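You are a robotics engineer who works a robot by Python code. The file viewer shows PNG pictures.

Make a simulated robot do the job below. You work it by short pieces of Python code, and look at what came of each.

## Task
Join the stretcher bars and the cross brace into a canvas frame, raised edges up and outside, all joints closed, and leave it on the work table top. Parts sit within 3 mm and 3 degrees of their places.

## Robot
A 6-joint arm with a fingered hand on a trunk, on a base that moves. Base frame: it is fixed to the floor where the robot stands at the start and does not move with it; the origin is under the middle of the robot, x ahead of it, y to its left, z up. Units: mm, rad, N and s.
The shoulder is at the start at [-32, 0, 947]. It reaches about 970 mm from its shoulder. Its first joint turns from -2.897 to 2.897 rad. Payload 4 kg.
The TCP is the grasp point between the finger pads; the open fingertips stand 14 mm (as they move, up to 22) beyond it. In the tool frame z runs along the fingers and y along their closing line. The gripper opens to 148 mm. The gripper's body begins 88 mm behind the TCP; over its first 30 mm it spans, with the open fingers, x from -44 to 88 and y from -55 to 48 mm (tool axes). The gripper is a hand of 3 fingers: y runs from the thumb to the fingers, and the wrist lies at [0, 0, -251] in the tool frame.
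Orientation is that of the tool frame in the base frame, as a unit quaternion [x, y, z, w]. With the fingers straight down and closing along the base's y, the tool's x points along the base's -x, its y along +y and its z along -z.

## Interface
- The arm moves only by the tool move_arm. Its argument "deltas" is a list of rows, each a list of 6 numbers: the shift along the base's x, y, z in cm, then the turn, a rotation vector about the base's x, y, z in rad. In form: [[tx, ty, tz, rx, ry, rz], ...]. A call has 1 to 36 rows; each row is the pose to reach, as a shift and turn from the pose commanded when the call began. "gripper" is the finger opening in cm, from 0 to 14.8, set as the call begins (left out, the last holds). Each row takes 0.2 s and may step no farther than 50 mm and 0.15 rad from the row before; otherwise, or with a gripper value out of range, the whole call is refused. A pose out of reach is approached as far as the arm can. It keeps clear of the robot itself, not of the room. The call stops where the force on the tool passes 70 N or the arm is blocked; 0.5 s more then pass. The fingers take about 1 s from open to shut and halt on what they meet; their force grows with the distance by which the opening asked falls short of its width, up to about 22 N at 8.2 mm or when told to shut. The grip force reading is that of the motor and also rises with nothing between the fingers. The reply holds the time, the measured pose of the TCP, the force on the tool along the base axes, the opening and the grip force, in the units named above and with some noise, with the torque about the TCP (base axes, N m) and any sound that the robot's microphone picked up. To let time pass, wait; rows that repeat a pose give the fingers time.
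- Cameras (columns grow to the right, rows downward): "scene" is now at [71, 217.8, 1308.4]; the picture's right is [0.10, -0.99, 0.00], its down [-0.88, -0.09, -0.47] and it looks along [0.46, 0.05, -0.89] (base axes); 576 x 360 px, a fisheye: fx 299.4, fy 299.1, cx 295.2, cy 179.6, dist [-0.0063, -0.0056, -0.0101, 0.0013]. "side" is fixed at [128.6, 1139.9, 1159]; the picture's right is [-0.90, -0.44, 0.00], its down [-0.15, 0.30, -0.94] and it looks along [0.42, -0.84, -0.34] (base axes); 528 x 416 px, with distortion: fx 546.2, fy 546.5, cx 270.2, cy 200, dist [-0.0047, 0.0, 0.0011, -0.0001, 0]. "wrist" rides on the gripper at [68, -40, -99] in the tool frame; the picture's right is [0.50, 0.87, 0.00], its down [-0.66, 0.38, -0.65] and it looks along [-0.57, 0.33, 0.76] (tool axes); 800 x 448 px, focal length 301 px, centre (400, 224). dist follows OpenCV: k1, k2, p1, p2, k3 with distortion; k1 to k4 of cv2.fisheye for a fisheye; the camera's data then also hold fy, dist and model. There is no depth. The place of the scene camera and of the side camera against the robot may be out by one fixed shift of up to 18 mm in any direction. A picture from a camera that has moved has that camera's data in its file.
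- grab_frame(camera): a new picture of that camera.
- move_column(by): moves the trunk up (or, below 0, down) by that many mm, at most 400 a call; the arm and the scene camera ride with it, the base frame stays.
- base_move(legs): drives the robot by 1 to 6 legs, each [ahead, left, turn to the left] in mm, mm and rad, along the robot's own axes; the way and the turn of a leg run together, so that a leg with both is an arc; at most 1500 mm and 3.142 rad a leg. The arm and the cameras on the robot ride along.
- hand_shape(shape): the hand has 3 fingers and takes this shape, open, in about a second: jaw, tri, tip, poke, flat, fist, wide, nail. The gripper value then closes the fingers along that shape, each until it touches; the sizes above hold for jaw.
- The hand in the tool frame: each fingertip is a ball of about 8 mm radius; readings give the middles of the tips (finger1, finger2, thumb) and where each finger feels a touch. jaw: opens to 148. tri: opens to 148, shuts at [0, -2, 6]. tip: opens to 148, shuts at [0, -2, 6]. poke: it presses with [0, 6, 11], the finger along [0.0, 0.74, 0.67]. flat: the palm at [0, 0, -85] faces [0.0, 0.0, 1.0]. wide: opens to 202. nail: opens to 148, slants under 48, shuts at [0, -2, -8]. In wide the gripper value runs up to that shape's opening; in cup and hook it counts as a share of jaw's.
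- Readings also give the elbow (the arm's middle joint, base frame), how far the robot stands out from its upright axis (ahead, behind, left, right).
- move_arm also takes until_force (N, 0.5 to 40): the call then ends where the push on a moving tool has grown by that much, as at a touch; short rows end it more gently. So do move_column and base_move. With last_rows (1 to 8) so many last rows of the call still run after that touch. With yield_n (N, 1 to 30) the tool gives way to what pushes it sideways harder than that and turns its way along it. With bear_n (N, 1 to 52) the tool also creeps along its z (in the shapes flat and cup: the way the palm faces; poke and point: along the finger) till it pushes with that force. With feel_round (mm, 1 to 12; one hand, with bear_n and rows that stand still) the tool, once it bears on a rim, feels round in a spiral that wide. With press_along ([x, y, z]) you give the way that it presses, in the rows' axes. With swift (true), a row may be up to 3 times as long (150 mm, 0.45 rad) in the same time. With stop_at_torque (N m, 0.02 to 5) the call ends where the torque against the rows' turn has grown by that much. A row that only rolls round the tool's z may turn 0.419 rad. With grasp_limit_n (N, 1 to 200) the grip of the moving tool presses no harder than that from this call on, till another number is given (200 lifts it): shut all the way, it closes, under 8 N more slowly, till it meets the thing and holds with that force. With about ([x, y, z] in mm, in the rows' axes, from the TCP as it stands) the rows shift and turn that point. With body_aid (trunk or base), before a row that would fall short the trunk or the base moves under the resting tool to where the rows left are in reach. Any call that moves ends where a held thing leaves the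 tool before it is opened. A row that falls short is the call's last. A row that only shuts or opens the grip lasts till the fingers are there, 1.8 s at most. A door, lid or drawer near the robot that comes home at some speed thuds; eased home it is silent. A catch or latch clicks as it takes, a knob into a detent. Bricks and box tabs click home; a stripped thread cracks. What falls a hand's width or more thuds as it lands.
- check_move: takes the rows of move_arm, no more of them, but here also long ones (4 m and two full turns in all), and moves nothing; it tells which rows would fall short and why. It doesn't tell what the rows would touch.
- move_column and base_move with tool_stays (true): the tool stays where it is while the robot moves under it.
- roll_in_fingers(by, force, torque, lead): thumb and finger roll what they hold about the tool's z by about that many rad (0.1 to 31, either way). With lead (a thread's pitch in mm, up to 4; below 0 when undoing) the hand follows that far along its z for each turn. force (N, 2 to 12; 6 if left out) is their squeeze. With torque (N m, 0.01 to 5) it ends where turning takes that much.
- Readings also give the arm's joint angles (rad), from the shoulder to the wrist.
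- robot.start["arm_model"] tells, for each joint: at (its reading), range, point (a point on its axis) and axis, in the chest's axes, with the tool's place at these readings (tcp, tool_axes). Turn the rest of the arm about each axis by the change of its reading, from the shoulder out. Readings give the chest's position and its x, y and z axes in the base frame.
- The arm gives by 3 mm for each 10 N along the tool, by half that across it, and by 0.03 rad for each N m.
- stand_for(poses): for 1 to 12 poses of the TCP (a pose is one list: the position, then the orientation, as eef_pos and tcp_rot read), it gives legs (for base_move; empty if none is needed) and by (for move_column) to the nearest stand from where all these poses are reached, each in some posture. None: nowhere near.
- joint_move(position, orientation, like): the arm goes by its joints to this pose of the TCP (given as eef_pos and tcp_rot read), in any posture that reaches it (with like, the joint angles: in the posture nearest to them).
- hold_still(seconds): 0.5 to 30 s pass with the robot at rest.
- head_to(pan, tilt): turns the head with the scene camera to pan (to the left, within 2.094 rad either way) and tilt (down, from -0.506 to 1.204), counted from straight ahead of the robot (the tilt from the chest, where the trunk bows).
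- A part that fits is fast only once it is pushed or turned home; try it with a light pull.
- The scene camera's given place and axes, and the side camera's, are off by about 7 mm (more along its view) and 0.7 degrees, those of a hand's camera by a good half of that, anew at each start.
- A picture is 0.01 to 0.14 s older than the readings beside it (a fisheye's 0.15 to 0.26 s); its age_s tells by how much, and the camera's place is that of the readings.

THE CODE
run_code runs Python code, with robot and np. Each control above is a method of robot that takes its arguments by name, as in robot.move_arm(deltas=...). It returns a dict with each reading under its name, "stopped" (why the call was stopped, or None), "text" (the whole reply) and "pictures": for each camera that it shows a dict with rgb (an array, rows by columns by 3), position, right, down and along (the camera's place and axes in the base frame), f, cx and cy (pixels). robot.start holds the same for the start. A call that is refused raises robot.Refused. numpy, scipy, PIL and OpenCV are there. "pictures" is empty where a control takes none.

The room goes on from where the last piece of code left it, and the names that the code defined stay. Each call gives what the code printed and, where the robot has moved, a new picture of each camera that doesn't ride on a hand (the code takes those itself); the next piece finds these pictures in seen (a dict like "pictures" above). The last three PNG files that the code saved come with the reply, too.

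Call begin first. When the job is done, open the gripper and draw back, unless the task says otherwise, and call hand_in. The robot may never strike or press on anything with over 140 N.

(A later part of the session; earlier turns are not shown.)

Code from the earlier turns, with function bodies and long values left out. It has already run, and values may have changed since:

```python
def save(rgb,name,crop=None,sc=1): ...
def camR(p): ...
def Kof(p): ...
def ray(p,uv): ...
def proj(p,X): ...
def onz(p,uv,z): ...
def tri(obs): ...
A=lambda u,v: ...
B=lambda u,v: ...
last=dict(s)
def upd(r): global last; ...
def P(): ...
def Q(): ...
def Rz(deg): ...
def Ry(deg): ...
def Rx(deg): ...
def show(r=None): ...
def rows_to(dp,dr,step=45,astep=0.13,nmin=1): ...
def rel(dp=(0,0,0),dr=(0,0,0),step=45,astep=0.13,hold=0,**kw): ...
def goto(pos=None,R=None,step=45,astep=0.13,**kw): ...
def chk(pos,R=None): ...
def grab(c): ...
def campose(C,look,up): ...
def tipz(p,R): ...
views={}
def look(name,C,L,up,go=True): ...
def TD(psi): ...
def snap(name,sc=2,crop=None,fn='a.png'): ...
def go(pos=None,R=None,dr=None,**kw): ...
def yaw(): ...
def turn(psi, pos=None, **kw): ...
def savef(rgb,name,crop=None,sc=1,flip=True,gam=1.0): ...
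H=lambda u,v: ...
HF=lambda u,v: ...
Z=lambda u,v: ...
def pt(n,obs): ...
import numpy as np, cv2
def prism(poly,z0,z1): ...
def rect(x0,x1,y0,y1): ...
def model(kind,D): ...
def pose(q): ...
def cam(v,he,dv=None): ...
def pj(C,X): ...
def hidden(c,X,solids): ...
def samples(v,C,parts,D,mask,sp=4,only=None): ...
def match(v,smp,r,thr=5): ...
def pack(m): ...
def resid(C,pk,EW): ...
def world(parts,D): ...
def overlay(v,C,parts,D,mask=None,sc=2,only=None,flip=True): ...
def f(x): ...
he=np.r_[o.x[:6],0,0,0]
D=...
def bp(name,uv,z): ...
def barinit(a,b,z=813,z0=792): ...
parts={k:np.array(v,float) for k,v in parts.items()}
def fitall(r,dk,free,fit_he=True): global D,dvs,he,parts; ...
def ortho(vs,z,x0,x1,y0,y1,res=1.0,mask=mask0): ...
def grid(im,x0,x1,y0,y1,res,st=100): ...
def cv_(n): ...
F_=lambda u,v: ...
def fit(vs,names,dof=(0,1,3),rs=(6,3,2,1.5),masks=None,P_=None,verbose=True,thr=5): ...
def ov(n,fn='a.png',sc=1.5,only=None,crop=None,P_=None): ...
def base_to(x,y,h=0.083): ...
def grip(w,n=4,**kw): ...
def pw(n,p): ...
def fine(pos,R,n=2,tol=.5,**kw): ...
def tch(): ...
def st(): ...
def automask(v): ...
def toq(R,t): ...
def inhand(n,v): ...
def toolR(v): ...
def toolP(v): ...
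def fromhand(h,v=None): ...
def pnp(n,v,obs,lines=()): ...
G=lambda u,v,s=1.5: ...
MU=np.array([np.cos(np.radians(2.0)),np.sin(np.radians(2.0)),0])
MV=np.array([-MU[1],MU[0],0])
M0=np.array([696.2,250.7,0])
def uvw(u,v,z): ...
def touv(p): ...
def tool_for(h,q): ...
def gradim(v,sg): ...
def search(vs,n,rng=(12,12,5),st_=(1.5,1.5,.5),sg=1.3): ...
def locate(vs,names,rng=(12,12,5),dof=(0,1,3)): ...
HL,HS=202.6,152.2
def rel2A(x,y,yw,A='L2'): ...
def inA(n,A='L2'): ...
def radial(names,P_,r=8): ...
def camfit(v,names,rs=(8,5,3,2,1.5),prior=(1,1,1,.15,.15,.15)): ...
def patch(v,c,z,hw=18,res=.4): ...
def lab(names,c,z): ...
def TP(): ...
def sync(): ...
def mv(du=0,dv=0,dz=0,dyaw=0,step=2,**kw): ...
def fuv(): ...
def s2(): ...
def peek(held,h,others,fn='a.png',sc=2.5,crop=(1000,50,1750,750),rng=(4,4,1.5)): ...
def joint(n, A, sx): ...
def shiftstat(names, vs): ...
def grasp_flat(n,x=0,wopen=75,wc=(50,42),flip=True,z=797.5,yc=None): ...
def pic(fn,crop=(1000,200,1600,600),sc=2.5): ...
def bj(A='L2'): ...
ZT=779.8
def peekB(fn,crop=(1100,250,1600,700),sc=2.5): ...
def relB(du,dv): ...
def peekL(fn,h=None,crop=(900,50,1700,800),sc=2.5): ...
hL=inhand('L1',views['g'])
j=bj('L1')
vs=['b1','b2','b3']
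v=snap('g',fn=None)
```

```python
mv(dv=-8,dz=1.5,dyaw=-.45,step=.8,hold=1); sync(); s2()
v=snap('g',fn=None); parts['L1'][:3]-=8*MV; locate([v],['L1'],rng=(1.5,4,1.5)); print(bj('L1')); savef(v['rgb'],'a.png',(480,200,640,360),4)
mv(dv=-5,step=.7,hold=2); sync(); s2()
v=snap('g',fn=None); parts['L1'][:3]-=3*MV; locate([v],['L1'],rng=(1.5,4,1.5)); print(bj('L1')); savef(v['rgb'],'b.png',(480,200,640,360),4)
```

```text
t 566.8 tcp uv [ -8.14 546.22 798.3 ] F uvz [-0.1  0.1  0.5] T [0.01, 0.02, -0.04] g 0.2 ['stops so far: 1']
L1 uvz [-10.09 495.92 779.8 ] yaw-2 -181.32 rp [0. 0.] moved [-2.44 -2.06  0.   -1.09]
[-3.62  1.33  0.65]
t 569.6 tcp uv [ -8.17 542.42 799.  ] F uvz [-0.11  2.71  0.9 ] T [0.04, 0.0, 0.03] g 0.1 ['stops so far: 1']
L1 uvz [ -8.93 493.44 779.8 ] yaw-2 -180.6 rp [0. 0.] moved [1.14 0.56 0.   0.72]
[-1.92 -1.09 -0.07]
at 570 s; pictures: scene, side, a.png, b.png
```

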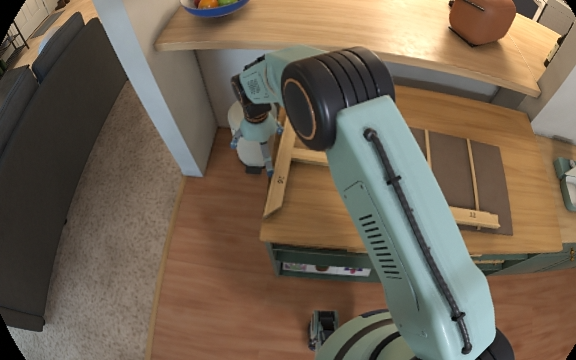

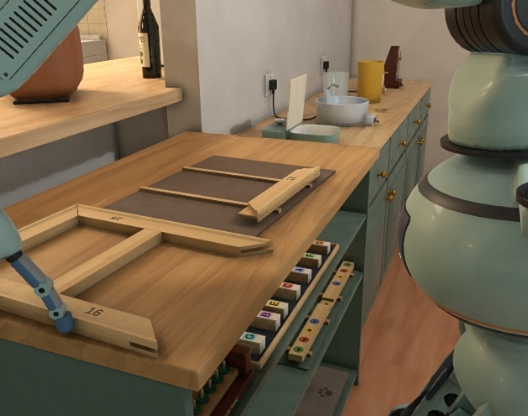

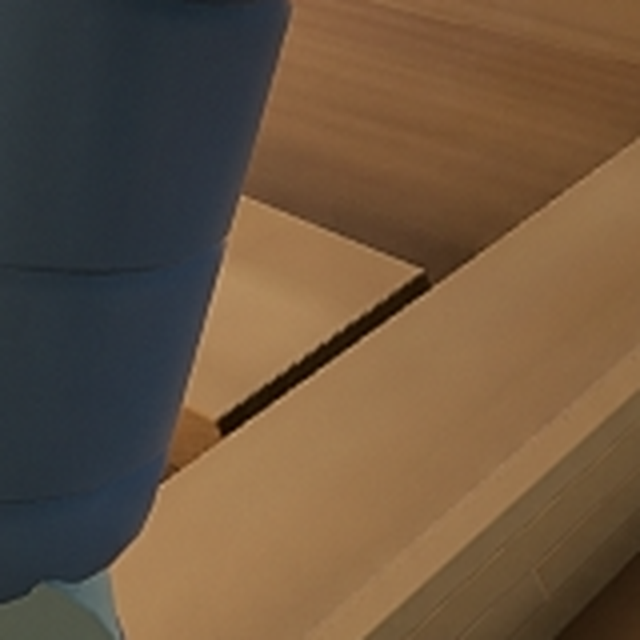

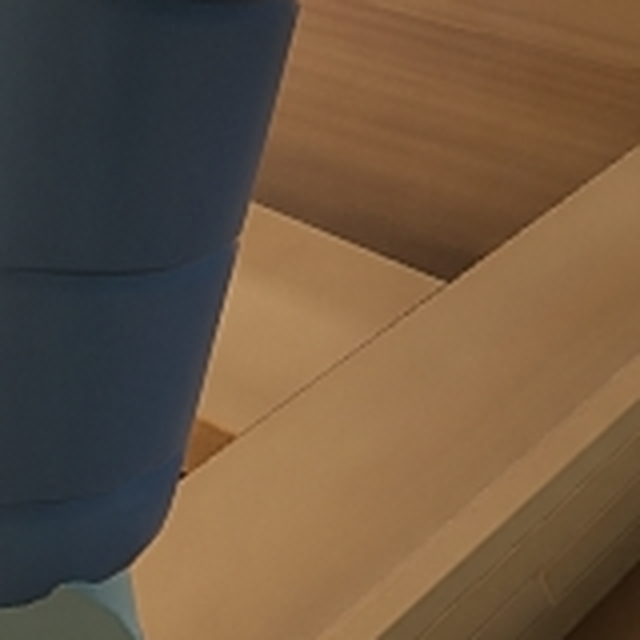

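```python
mv(dv=10,step=3); rel([0,0,70],step=15)
def orthouv(v,u0,v0,z,hw=45,res=.2):
    a=np.arange(hw,-hw,-res);UU,VV=np.meshgrid(u0+a,v0+a,indexing='ij')
    X=M0+UU.reshape(-1,1)*MU+VV.reshape(-1,1)*MV+[0,0,z];uv,_=pj(cam(v,he),X)
    return cv2.remap(np.ascontiguousarray(v['rgb']),uv[:,0].reshape(UU.shape).astype(np.float32),uv[:,1].reshape(UU.shape).astype(np.float32),cv2.INTER_CUBIC)
def inspect(name,u,v,psi,z=850,off=35):
    # put the spot (u,v) a little behind the TCP, on the camera's side
    a=np.radians(psi+30); p=uvw(u,v,z)+off*np.array([np.cos(a),np.sin(a),0])*.3
    turn(psi,p); return orthouv(snap(name,fn=None),u,v,ZT+18.3)
go(uvw(0,480,880),TD(-100))
ims=[inspect('k1',168,472,-75),inspect('k2',168,208,-75),inspect('k3',-10,228,-120),inspect('k4',-8,455,-120),inspect('k5',-190,212,-165),inspect('k6',-188,476,-200)]
save(np.vstack([np.hstack([ims[0],ims[3],ims[5]]),np.hstack([ims[1],ims[2],ims[4]])]),'a.png')
parts['L1']=relB(0,0)
locate(['k1','k2','k3','k4','k5','k6'],['L1','L2','B','S2'],rng=(2,2,.5));print(bj('L1'),bj('L2'),joint('S2','L1',1),joint('S2','L2',1))
```

```text
Traceback (most recent call last):
  File "code70", line 12, in <module>
    ims=[inspect('k1',168,472,-75),inspect('k2',168,208,-75),inspect('k3',-10,228,-120),inspect('k4',-8,455,-120),inspect('k5',-190,212,-165),inspect('k6',-188,476,-200)]
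         ~~~~~~~^^^^^^^^^^^^^^^^^^
  File "code70", line 10, in inspect
    turn(psi,p); return orthouv(snap(name,fn=None),u,v,ZT+18.3)
    ~~~~^^^^^^^
  File "code10", line 22, in turn
    return go(pos,TD(psi),**kw)
  File "code10", line 6, in go
    if 'every row' not in c['text']: raise RuntimeError(c['text'])
                                     ^^^^^^^^^^^^^^^^^^^^^^^^^^^^^
RuntimeError: would fall short: row 4 (row 4: the arm is stretched; short by 35.0 mm and 0.087 rad; no clear posture reaches the last pose from here; it does with the base 100.0 mm ahead and 0.0 to the left; it does with the tool turned by [0.454, -0.262, 0.0] rad about the base axes; with body_aid the robot looks for a place from which the rows are in reach)
fingertips at the last pose, as now bent (base frame): [[876.0, 801.0, 843.0], [913.0, 663.0, 843.0], [776.0, 701.0, 843.0]]
at 575 s; pictures: scene, side
```

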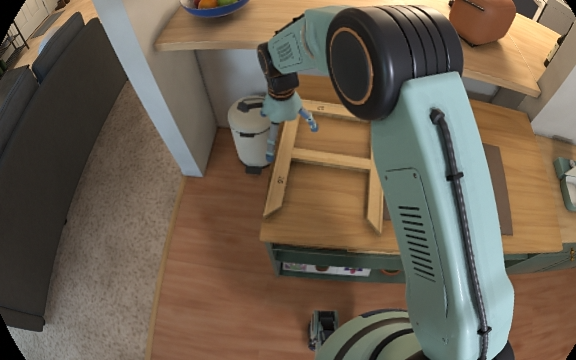

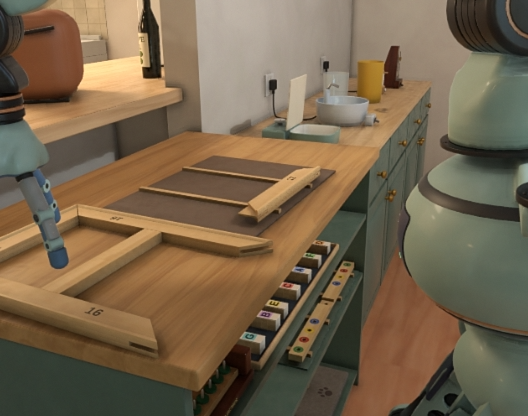

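```python
def inspect(name,u,v,psi,z=850,back=15):
    a=np.radians(psi+30); p=uvw(u,v,z)+back*np.array([np.cos(a),np.sin(a),0])
    turn(psi,p); return orthouv(snap(name,fn=None),u,v,ZT+18.3)
i1=inspect('k1',168,472,-175,back=45);i2=inspect('k2',168,208,-200,back=35);i3=inspect('k3',-10,228,-120);i4=inspect('k4',-8,455,-120);i6=inspect('k6',-188,476,-120);i5=inspect('k5',-190,212,-120)
save(np.vstack([np.hstack([i1,i2]),np.hstack([i4,i3]),np.hstack([i6,i5])]),'a.png')
parts['L1']=relB(0,0)
locate(['k1','k2','k3','k4','k5','k6'],['L1','L2','B','S2'],rng=(2,2,.5));print(bj('L1'),bj('L2'),joint('S2','L1',1),joint('S2','L2',1))
```

```text
L1 uvz [ -5.95 494.02 779.8 ] yaw-2 179.46 rp [0. 0.] moved [ 1.03 -0.46  0.    0.13]
L2 uvz [-10.53 190.52 779.8 ] yaw-2 -0.63 rp [0. 0.] moved [ 2.05 -0.11  0.    0.11]
B uvz [ -9.26 342.67 779.8 ] yaw-2 89.11 rp [0. 0.] moved [-0.53  0.12  0.   -0.22]
S2 uvz [195.92 341.16 779.8 ] yaw-2 89.3 rp [0. 0.] moved [ 1.28 -0.86  0.   -0.23]
[ 1.2  -0.62 -0.36] [-0.91  0.16 -0.27] [ 1.12 -1.24 -0.16] [ 2.    0.69 -0.07]
at 591 s; pictures: scene, side, a.png
```

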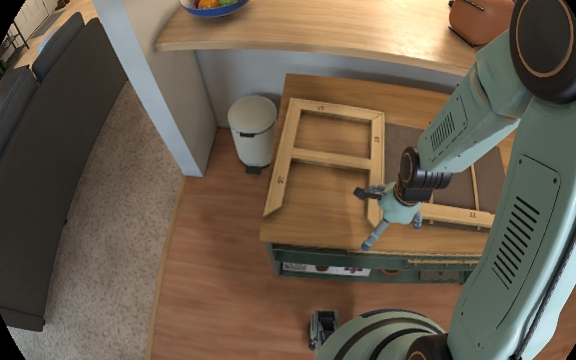

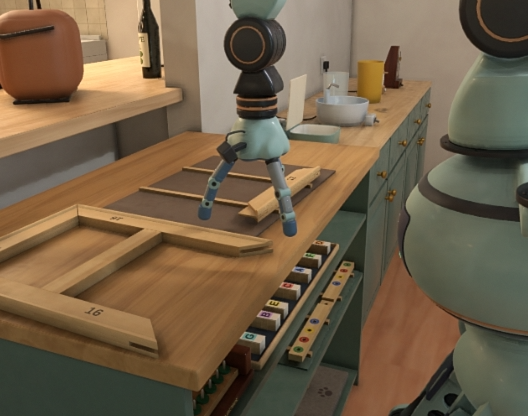

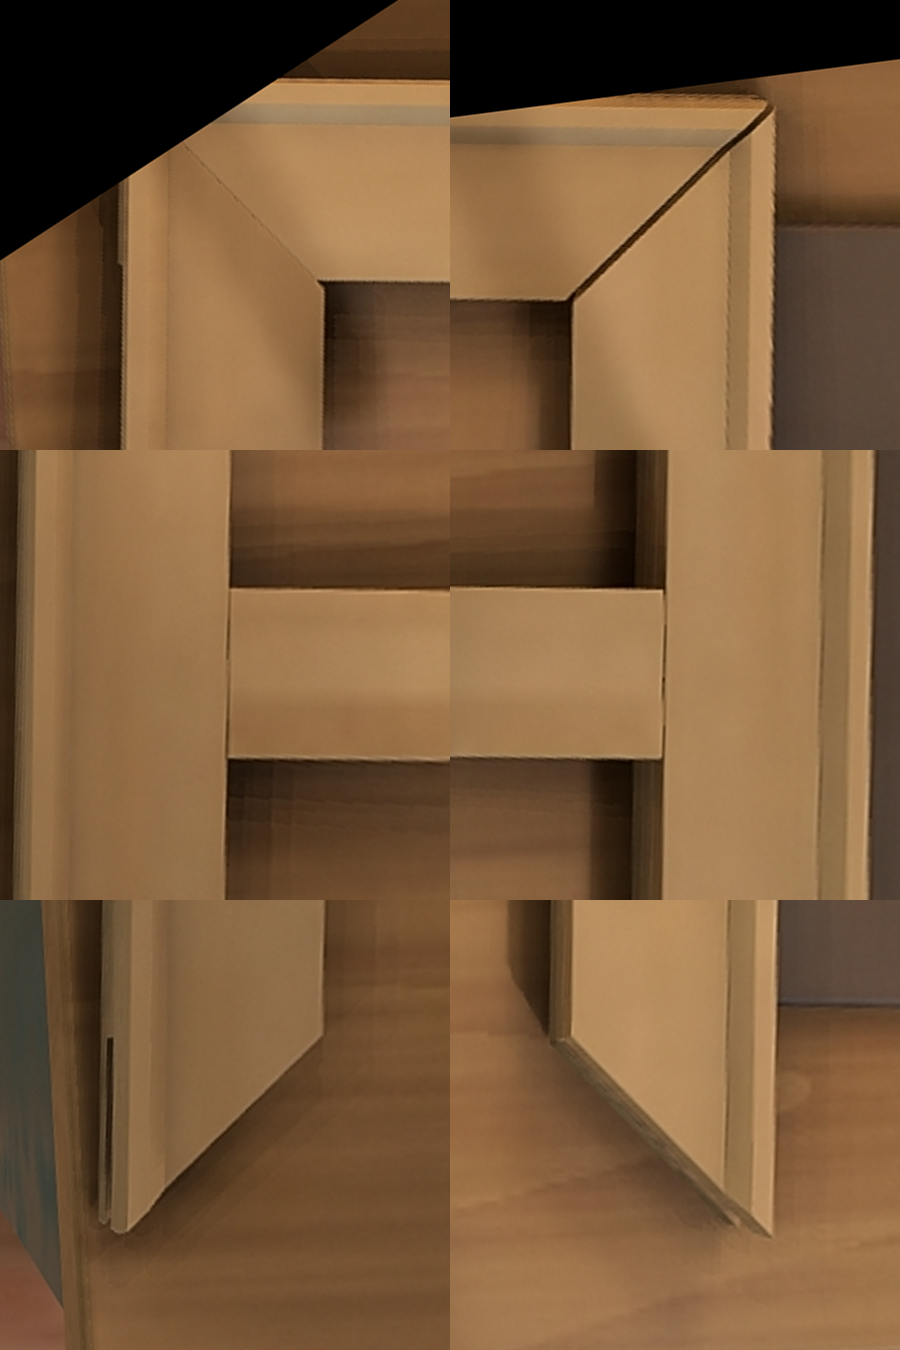

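```python
print([touv(x) for x in bp('k5',[(400,224)],ZT)])
go(uvw(-140,60,885),TD(-100));snap('b4',fn=None)
go(uvw(-190,-30,880),TD(-40));snap('b5',fn=None)
go(uvw(-150,-50,880),TD(30));snap('b6',fn=None)
vs=['b4','b5','b6']
parts['S1'][2]=794.3
shiftstat(['M','K1','K2'],vs);locate(vs,['S1'],rng=(5,5,2));ov('b5','b.png',1)
turn(-88,uvw(-125,-30,880))
grasp_flat('S1',0,wopen=70,wc=(),flip=False,z=810.3)
grip(50,3);grip(42,4);st()
v=snap('g2',fn=None);v['mask']=automask(v);k=parts['S1'].copy();search([v],'S1',(3,1,1.5),(.5,1,.25));fit([v],['S1'],rs=(2,1.5));hS=inhand('S1',v);print(hS[1])
rel([0,0,16],step=3); rel([0,0,35],step=8)
v=snap('g3',fn=None);v['mask']=automask(v);parts['S1']=fromhand(hS,v);ov('g3',only=['S1']);st()
```

```text
[array([-191.68,  126.57,  779.8 ])]
mat [ -2.43 -35.19 785.4 ] 91.13658203492506
S1 uvz [-155.13  -30.22  794.3 ] yaw-2 -91.28 rp [0. 0.] moved [-0.61 -1.09  0.   -0.2 ]
grasp err [-0.66  0.37 -0.2 ] None
t 607.7 pos [571.3, 215.8, 810.1] dR(deg) [  0.09   0.09 -89.62] F [1.2, 0.2, 0.4] T [-0.02, 0.01, 0.02] w 69.3 g 0.0 stop None
   tips [[36.7, 20.4, 5.1], [-37.2, 21.2, 5.4], [-0.2, -42.3, 5.5]] touch None []
t 610.9 pos [572.4, 215.3, 811.3] dR(deg) [  0.13   0.13 -89.51] F [-0.1, 0.4, 1.0] T [0.0, 0.02, 0.01] w 46.2 g 13.2 stop None
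   tips [[16.4, 15.2, 3.2], [-16.4, 16.2, 3.1], [-0.5, -35.3, 6.2]] touch [[16.0, 10.1, 3.0], [-16.0, 9.6, 2.9], [0.2, -30.0, 6.1]] []
S1 [542.19 211.88 794.3  -89.72   0.     0.  ] d [ 0.47 -2.2   0.    0.31  0.    0.  ] n 119
med res 0.418
[ -3.62 -28.99  16.15]
t 615.1 pos [572.1, 216.4, 861.3] dR(deg) [  0.13   0.13 -89.51] F [-0.7, 0.3, -0.9] T [0.01, -0.03, 0.02] w 46.4 g 11.5 stop None
   tips [[15.9, 16.2, 3.1], [-16.8, 15.7, 2.4], [-0.2, -34.6, 6.0]] touch [[16.2, 10.8, 3.6], [-16.4, 11.4, 2.9], [-0.1, -29.0, 5.6]] []
at 615 s; pictures: scene, side, b.png, a.png
```

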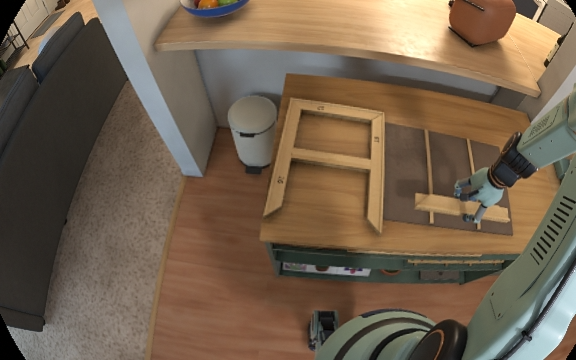

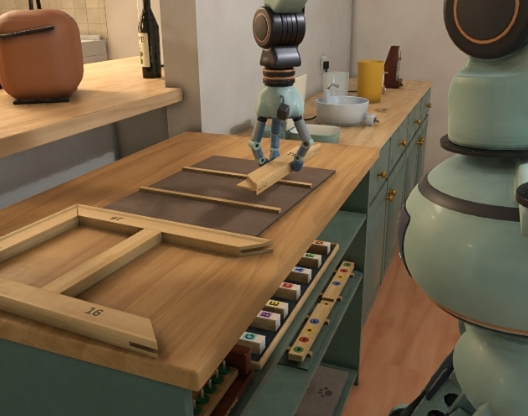

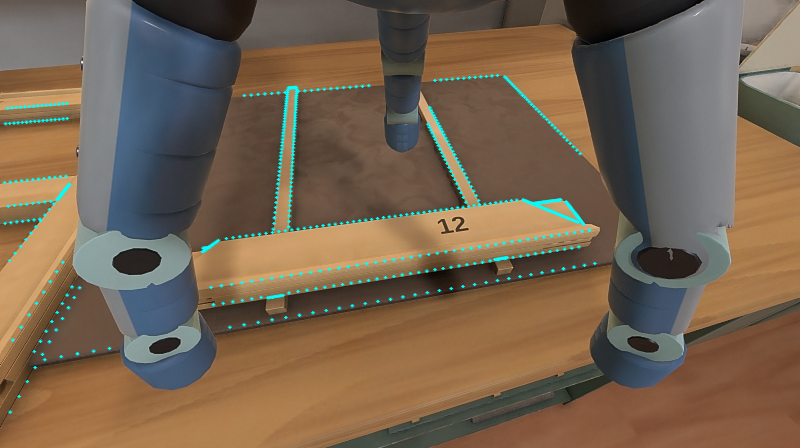

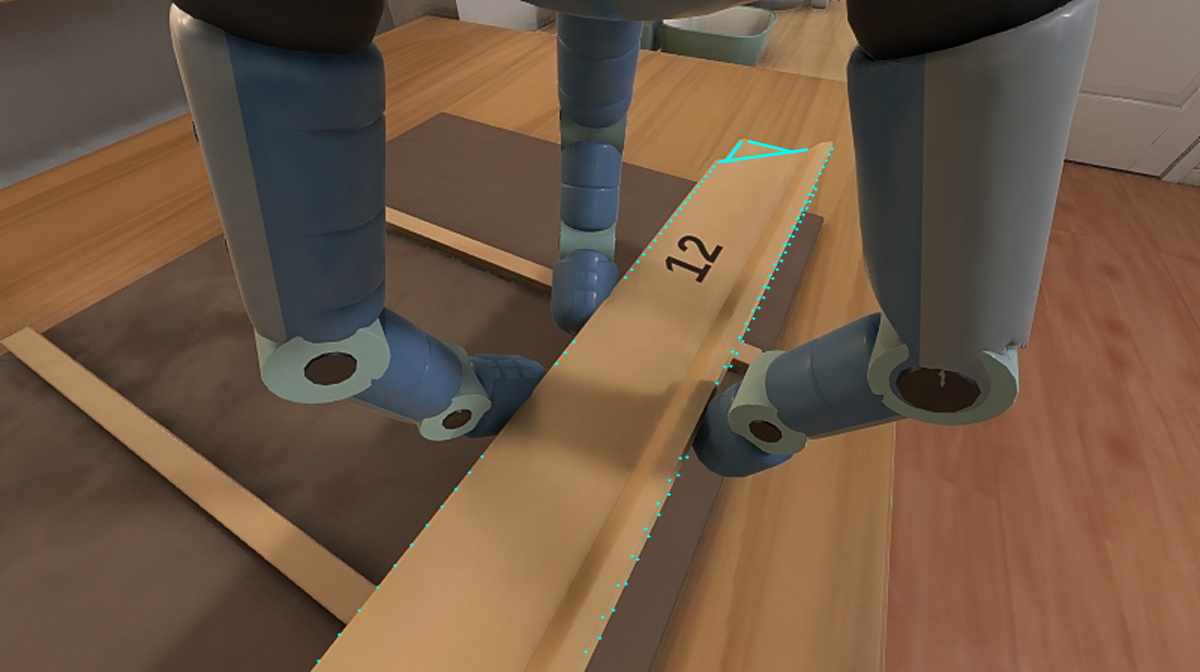

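```python
print('front edge',[touv(x) for x in bp('g3',[G(894,430),G(886,660)],ZT)])
hS=(hS[0],np.array([-1.8,hS[1][1],hS[1][2]]))
tA=touv(pw('L2',[-HL,0,0]));tB=touv(pw('L1',[HL,0,0]));print(tA,tB)
tA=np.array([-213.5,192.3]);tB=np.array([-209.3,496.0])   # tips as seen in the ortho pictures
mid=(tA+tB)/2;yw=2+np.degrees(np.arctan2(*(tA-tB)[::-1]));print(mid,yw)
q=np.r_[uvw(mid[0]-44.5,mid[1]+.5,ZT),yw,0,0];p,R=tool_for(hS,q);print(touv(p),chk(p,R)['text'])
rel([0,0,15]);go([520,450,880],R,step=20);go(np.r_[p[:2],870],R,step=20);sync();go(p+[0,0,28],R,step=10,hold=1);sync();st()
v=snap('g4',fn=None);v['mask']=automask(v);parts['S1']=fromhand(hS,v);print(touv(parts['S1']),parts['S1'][3:]);ov('g4',only=['S1','L2','L1'])
```

```text
front edge [array([-228.45, -115.56,  779.8 ]), array([-234.11,  -22.91,  779.8 ])]
[-213.11  192.73  779.8 ] [-208.54  495.92  779.8 ]
[-211.4   344.15] -88.79231786138745
[-226.89  346.07  795.96] every row is in reach
fingertips at the last pose, as now bent (base frame): [[474.0, 604.0, 793.0], [474.0, 572.0, 794.0], [424.0, 587.0, 790.0]]
t 622.2 pos [456.4, 590.0, 824.8] dR(deg) [  0.21  -0.03 -88.52] F [-0.1, 0.8, 0.4] T [0.03, -0.01, 0.02] w 46.4 g 11.3 stop None
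   tips [[16.6, 17.8, 2.4], [-16.6, 16.6, 2.0], [-0.2, -34.6, 6.0]] touch [[16.2, 11.8, 2.7], [-16.0, 10.8, 3.0], [0.3, -28.7, 6.0]] []
[-256.81  346.16  808.5 ] [-88.62   0.17   0.02]
at 623 s; pictures: scene, side, a.png
```

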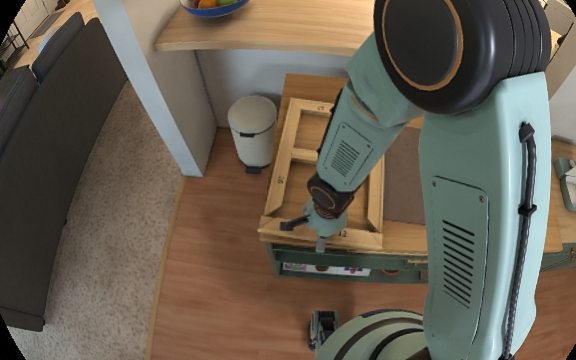

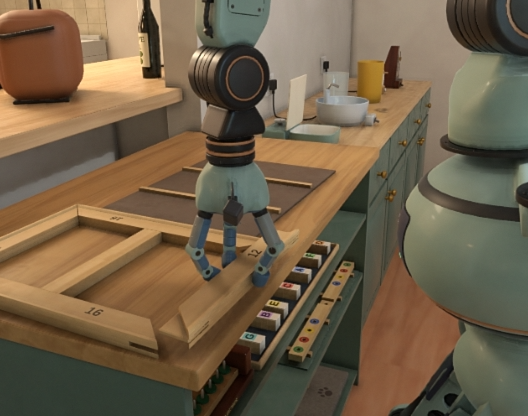

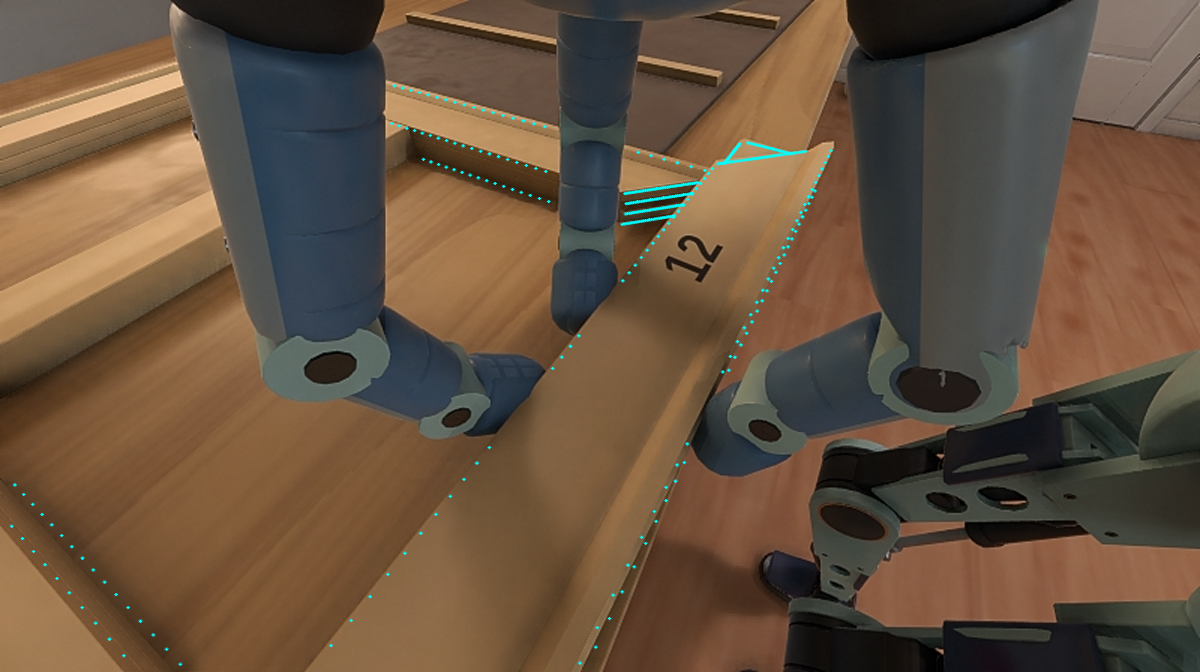

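```python
mv(dv=-1,dz=-16,step=2,until_force=2.5);sync();s2()
rel([0,0,-18],step=1,until_force=2.5);sync();s2()
grip(54,3);grip(72,3)
parts['S1']=fromhand(hS);parts['S1'][2]=ZT;parts['S1'][4:]=0
rel([0,0,50],step=8);grip(148)
i5=inspect('k5',-215,212,-120);i6=inspect('k6',-215,476,-120)
save(np.hstack([i6,i5]),'a.png')
locate(['k5','k6'],['S1'],rng=(4,4,1.5));print(joint('S1','L1',1),joint('S1','L2',1))
```

```text
t 624.8 tcp uv [-226.93  346.83  808.2 ] F uvz [-0.5   0.02 -0.8 ] T [-0.01, 0.0, -0.01] g 11.2 ['stops so far: 1']
t 628.3 tcp uv [-226.93  346.83  796.4 ] F uvz [-0.81 -0.27 -0.9 ] T [0.02, 0.04, 0.01] g 12.1 ['stops so far: 1', "stopped in row 15: the force on the tool changed by as much as was asked; the commanded pose now lies on the row's line, as far along as the tool got"]
S1 uvz [-255.86  346.72  779.8 ] yaw-2 -90.76 rp [0. 0.] moved [ 1.22 -0.2   0.   -0.04]
[45.32 -2.56 -0.22] [44.78  1.31 -0.14]
at 639 s; pictures: scene, side, a.png
```

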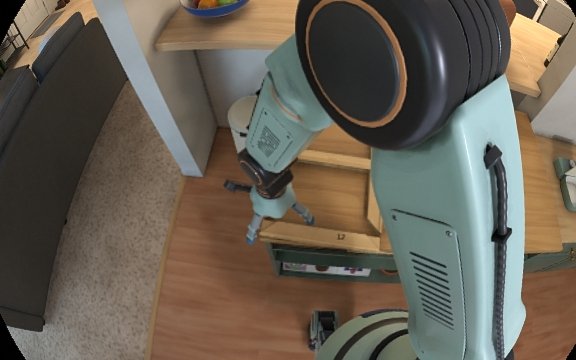

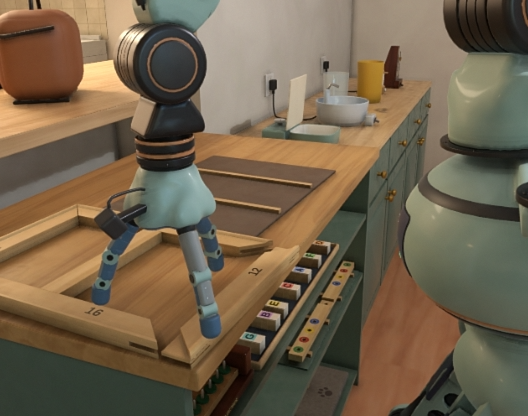

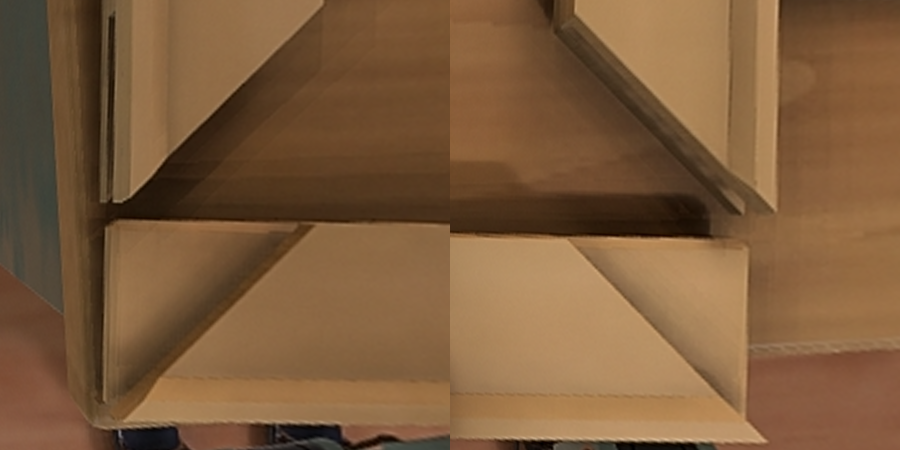

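```python
c0=uvw(-311,347,798.5);print(chk(c0,TD(-88.9))['text'])
go(uvw(-311,347,850),TD(-88.9),step=25);sync();go(c0,TD(-88.9),step=6,until_force=2.5,hold=1);sync();s2();print(yaw())
mv(du=27,dv=-1,step=1.2,hold=1);sync();s2()
v=snap('g',fn=None);parts['S1'][:3]+=20*MU;locate([v],['S1'],rng=(5,2,1.5));print(joint('S1','L1',1),joint('S1','L2',1));ov('g',only=['S1','L1','L2','B'])
```

```text
would fall short: row 2 (row 2: joint 6 at its end (1 is at the shoulder); short by 21.0 mm and 0.07 rad; another posture of the arm reaches the last pose; with body_aid the robot looks for a place from which the rows are in reach)
fingertips at the last pose, as now bent (base frame): [[415.0, 659.0, 794.0], [417.0, 517.0, 794.0], [293.0, 586.0, 794.0]]
Traceback (most recent call last):
  File "code75", line 3, in <module>
    go(uvw(-311,347,850),TD(-88.9),step=25);sync();go(c0,TD(-88.9),step=6,until_force=2.5,hold=1);sync();s2();print(yaw())
                                                   ~~^^^^^^^^^^^^^^^^^^^^^^^^^^^^^^^^^^^^^^^^^^^^
  File "code10", line 6, in go
    if 'every row' not in c['text']: raise RuntimeError(c['text'])
                                     ^^^^^^^^^^^^^^^^^^^^^^^^^^^^^
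RuntimeError: would fall short: row 2 (row 2: joint 3, 6 at its end (1 is at the shoulder); short by 27.0 mm and 0.017 rad; another posture of the arm reaches the last pose; with body_aid the robot looks for a place from which the rows are in reach)
fingertips at the last pose, as now bent (base frame): [[412.0, 658.0, 794.0], [415.0, 516.0, 794.0], [291.0, 585.0, 793.0]]
at 641 s; pictures: scene, side
```

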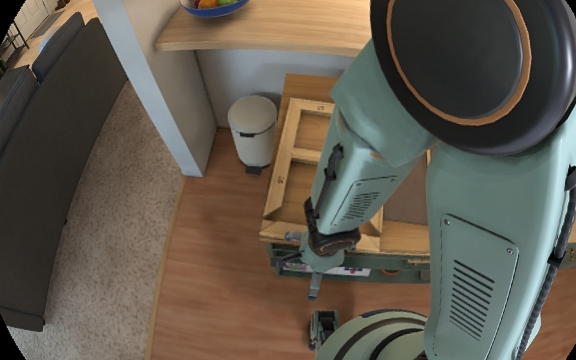

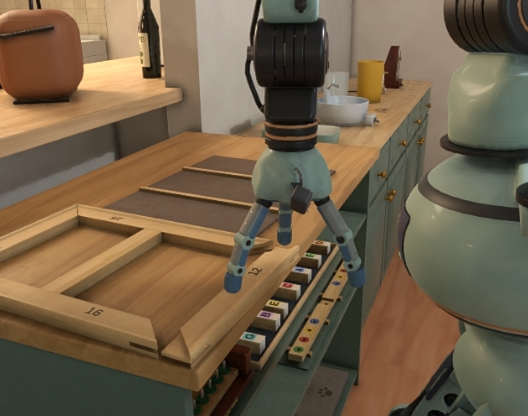

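```python
print(last['joint angles'])
go(uvw(-200,347,900),step=25);print(last['joint angles'])
base_to(50,540)
go(uvw(-250,347,880),TD(-88.9),step=25);print(last['joint angles'],chk(c0,TD(-88.9))['text'])
snap('b1',fn=None);go(uvw(-230,400,880),TD(-20));snap('b2',fn=None);go(uvw(-230,280,880),TD(-60));snap('b3',fn=None)
locate(['b1','b2','b3'],['S1','L1','L2','B'],rng=(3,3,1));print(joint('S1','L1',1),joint('S1','L2',1))
```

```text
[-0.672, 0.482, 0.0, 2.557, -1.175, 0.07, 1.911]
[-0.478, 0.389, 0.0, 2.309, -0.136, 0.354, 0.672]
base [52.2, 541.7, 0.082] None
[-0.035, 0.49, 0.0, 2.182, -0.003, 0.367, 0.105] every row is in reach
fingertips at the last pose, as now bent (base frame): [[413.0, 657.0, 792.0], [416.0, 515.0, 793.0], [291.0, 583.0, 792.0]]
S1 uvz [-255.67  346.33  779.8 ] yaw-2 -90.65 rp [0. 0.] moved [ 0.2  -0.38  0.    0.11]
L1 uvz [ -7.31 493.8  779.8 ] yaw-2 179.23 rp [0. 0.] moved [-1.35 -0.27  0.   -0.23]
L2 uvz [ -9.62 190.54 779.8 ] yaw-2 -0.72 rp [0. 0.] moved [ 0.91  0.06  0.   -0.09]
B uvz [ -8.02 343.07 779.8 ] yaw-2 90.12 rp [0. 0.] moved [1.22 0.45 0.   1.01]
[44.06 -1.42  0.11] [45.21  0.48  0.07]
at 652 s; pictures: scene, side
```

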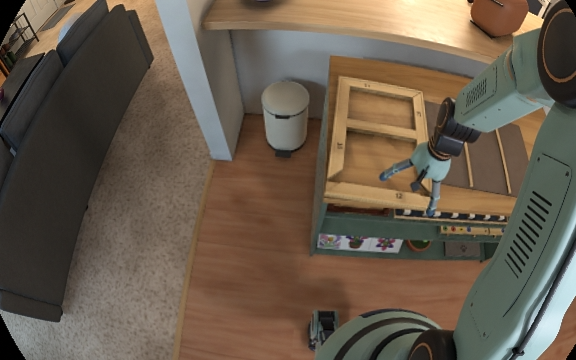

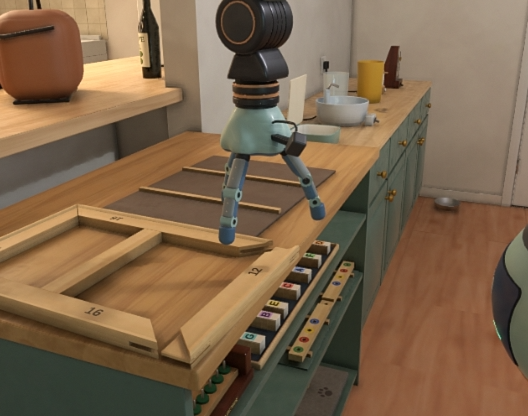

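```python
go(uvw(-311,347,850),TD(-89.1),step=25);sync();go(c0,TD(-89.1),step=6,until_force=2.5,hold=1);sync();s2();print(yaw())
mv(du=27,dv=-1,step=1.2,hold=1);sync();s2()
v=snap('g',fn=None);parts['S1'][:3]+=20*MU;locate([v],['S1'],rng=(5,2,1.5));print(joint('S1','L1',1),joint('S1','L2',1));ov('g',only=['S1','L1','L2','B'])
```

```text
t 655.8 tcp uv [-310.11  346.23  797.7 ] F uvz [ 0.3  -0.11  0.  ] T [-0.02, -0.01, 0.02] g 0.1 ['stops so far: 1']
-88.69661571215583
t 660.7 tcp uv [-283.46  347.2   797.3 ] F uvz [-1.52 -0.45  0.4 ] T [-0.01, 0.0, 0.0] g 0.1 ['stops so far: 1']
S1 uvz [-234.66  345.8   779.8 ] yaw-2 -90.66 rp [0. 0.] moved [ 1.02 -0.5   0.   -0.01]
[23.04 -1.16  0.11] [24.22  0.21  0.06]
at 661 s; pictures: scene, side, a.png
```

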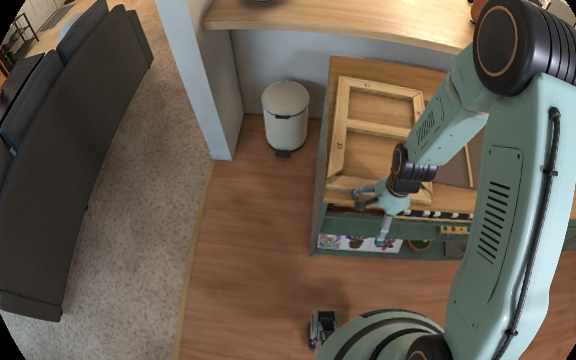

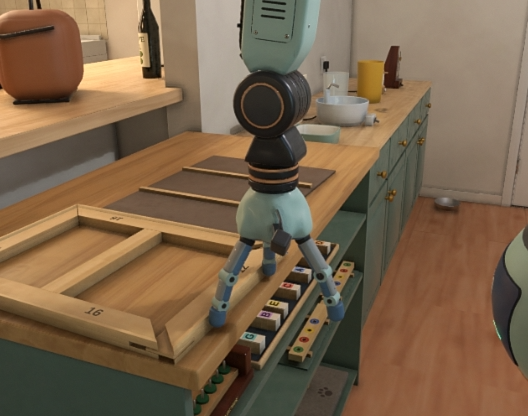

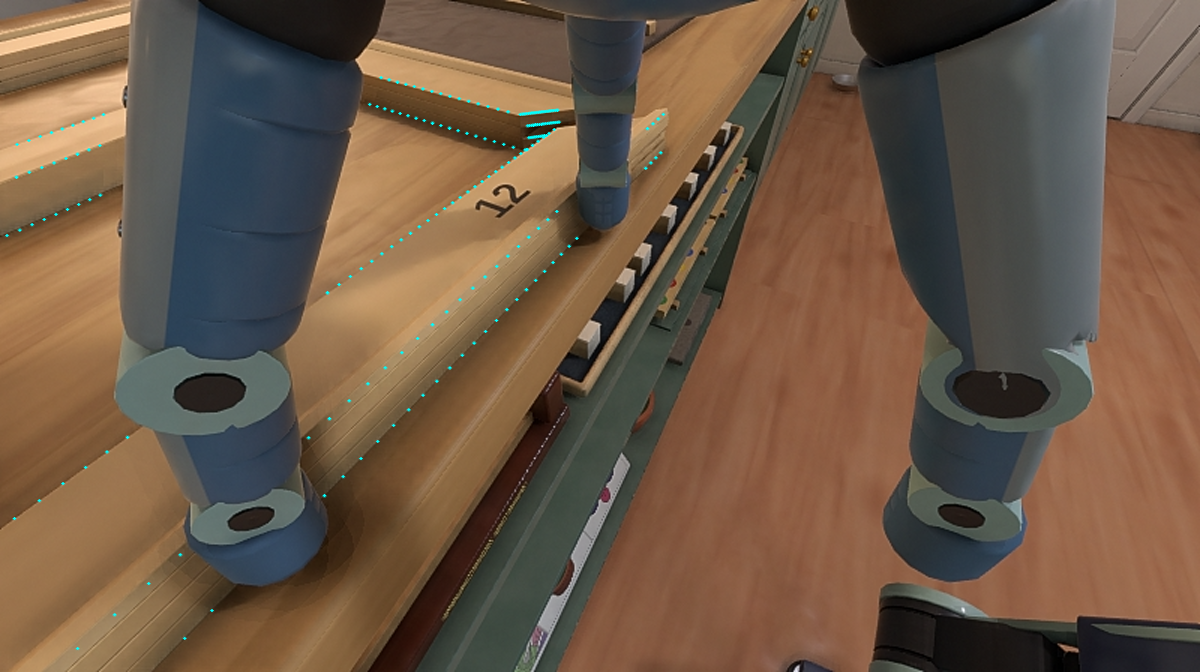

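```python
mv(du=20,dv=-1.5,step=1,hold=1);sync();s2();v=snap('g',fn=None);savef(v['rgb'],'b.png',(330,300,490,420),5)
mv(du=7,dv=-.3,step=.7,hold=2);sync();s2();v=snap('g',fn=None);savef(v['rgb'],'c.png',(330,300,490,420),5)
mv(du=-8,step=3);rel([0,0,60],step=15)
i5=inspect('k5',-188,212,-120,back=0);i6=inspect('k6',-185,476,-120,back=0)
save(np.hstack([i6,i5]),'a.png')
```

```text
t 665.8 tcp uv [-262.79  345.88  797.7 ] F uvz [-1.27  0.84  1.  ] T [-0.02, 0.04, 0.0] g 0.1 ['stops so far: 1']
t 669.4 tcp uv [-256.51  345.16  798.4 ] F uvz [-1.68  0.56  0.4 ] T [-0.01, 0.01, 0.03] g 0.1 ['stops so far: 1']
at 676 s; pictures: scene, side, b.png, c.png, a.png
```

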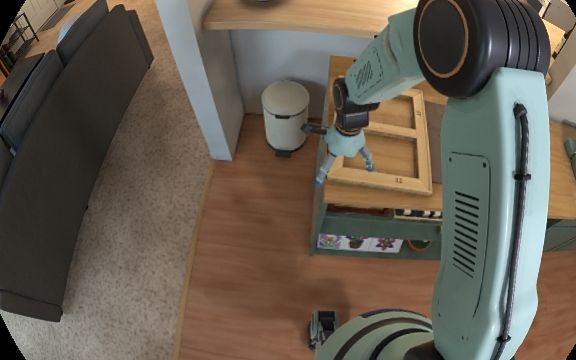

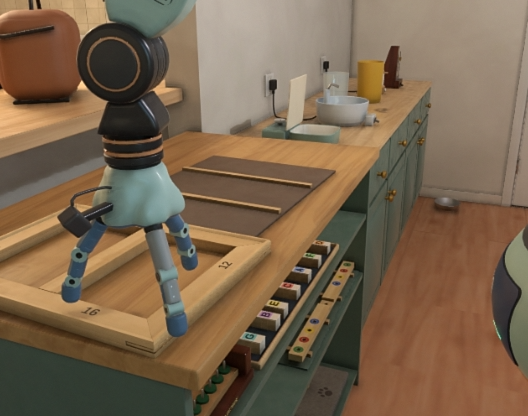

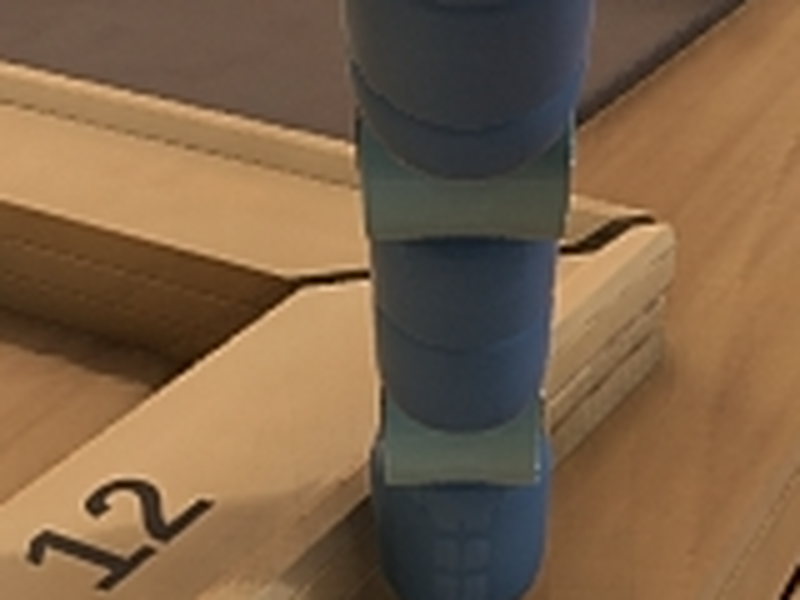

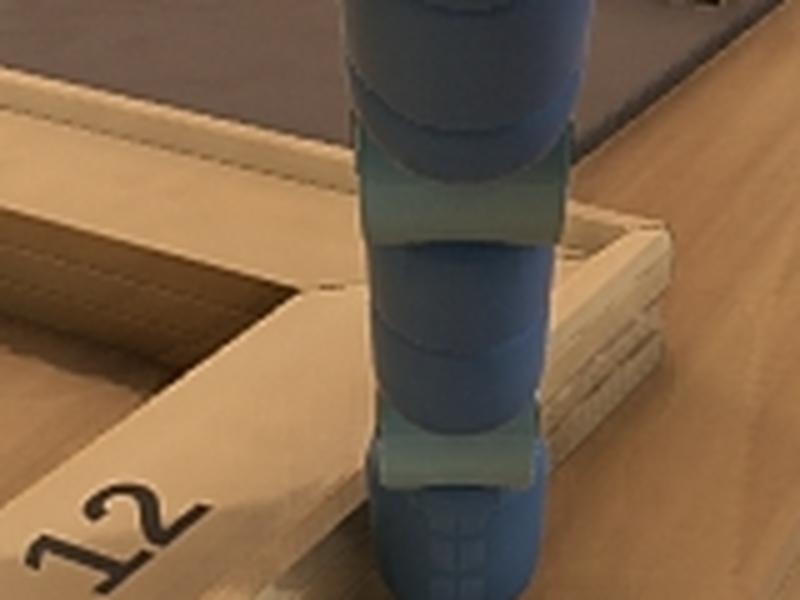

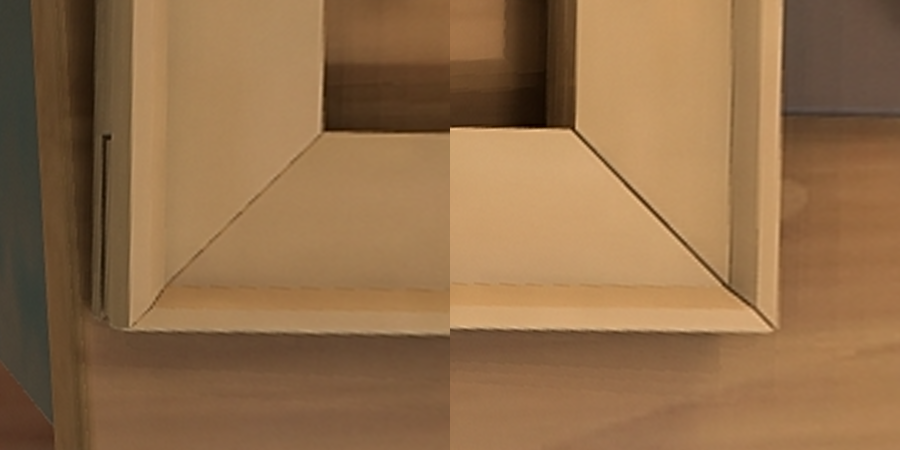

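```python
go(uvw(-150,400,900),step=25)
base_to(180,590)
go(uvw(0,400,880),TD(-120))
i1=inspect('k1',176,472,-175,back=20);i2=inspect('k2',174,208,-200,back=20);i3=inspect('k3',-6,228,-120);i4=inspect('k4',-4,455,-120)
save(np.vstack([np.hstack([i1,i2]),np.hstack([i4,i3])]),'a.png')
```

```text
base [183.0, 589.9, 0.086] None
at 690 s; pictures: scene, side, a.png
```

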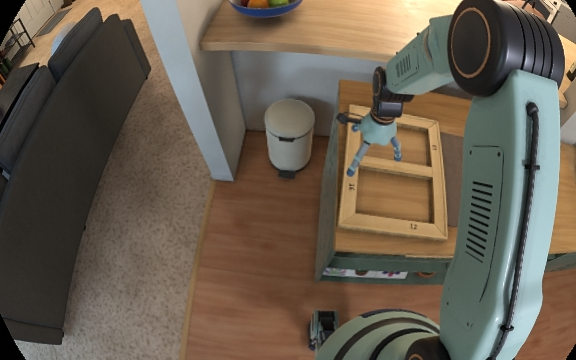

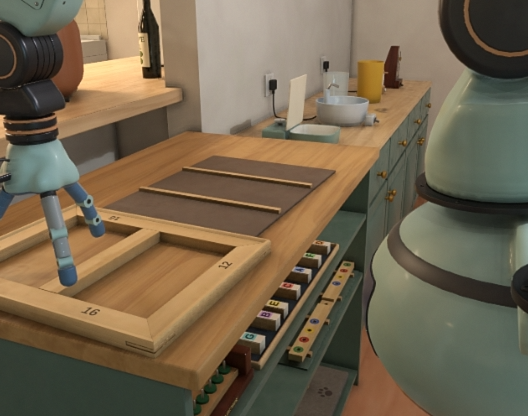

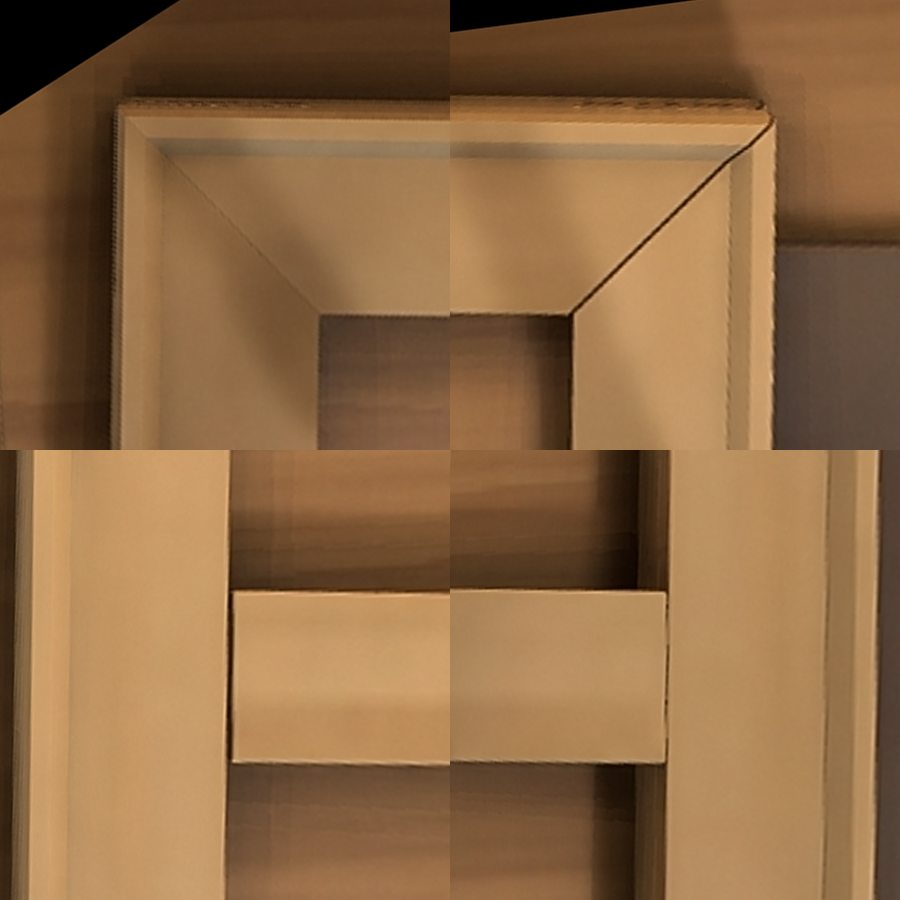

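```python
go(uvw(-5,553,850),TD(-179.1),step=25);sync();go(uvw(-5,553,798.5),TD(-179.1),step=6,until_force=2.5,hold=1);sync();s2();print(yaw())
mv(dv=-9,step=1,hold=1);sync();s2()
mv(dv=-4.5,step=.5,hold=2);sync();s2()
mv(dv=10,step=2);rel([0,0,60],step=15)
def allsix():
    i1=inspect('k1',176,468,-175,back=20);i2=inspect('k2',174,205,-200,back=20);i3=inspect('k3',-6,225,-120,back=5);i4=inspect('k4',-4,452,-120,back=5)
    i6=inspect('k6',-185,473,-120,back=0,z=860);i5=inspect('k5',-188,209,-120,back=0,z=860)
    save(np.vstack([np.hstack([i1,i2]),np.hstack([i4,i3]),np.hstack([i6,i5])]),'a.png')
allsix()
```

```text
t 694.2 tcp uv [ -6.19 553.35 797.1 ] F uvz [-0.32 -0.59 -0.2 ] T [0.02, -0.03, -0.01] g 0.1 ['stops so far: 1']
-179.11656578358807
t 696.3 tcp uv [ -5.07 545.41 796.7 ] F uvz [-0.57  0.92  0.6 ] T [0.0, -0.01, 0.01] g 0.1 ['stops so far: 1']
t 698.7 tcp uv [ -5.8  538.73 796.8 ] F uvz [ 0.23  3.79 -0.2 ] T [0.05, -0.01, 0.06] g 0.2 ['stops so far: 1']
at 715 s; pictures: scene, side, a.png
```

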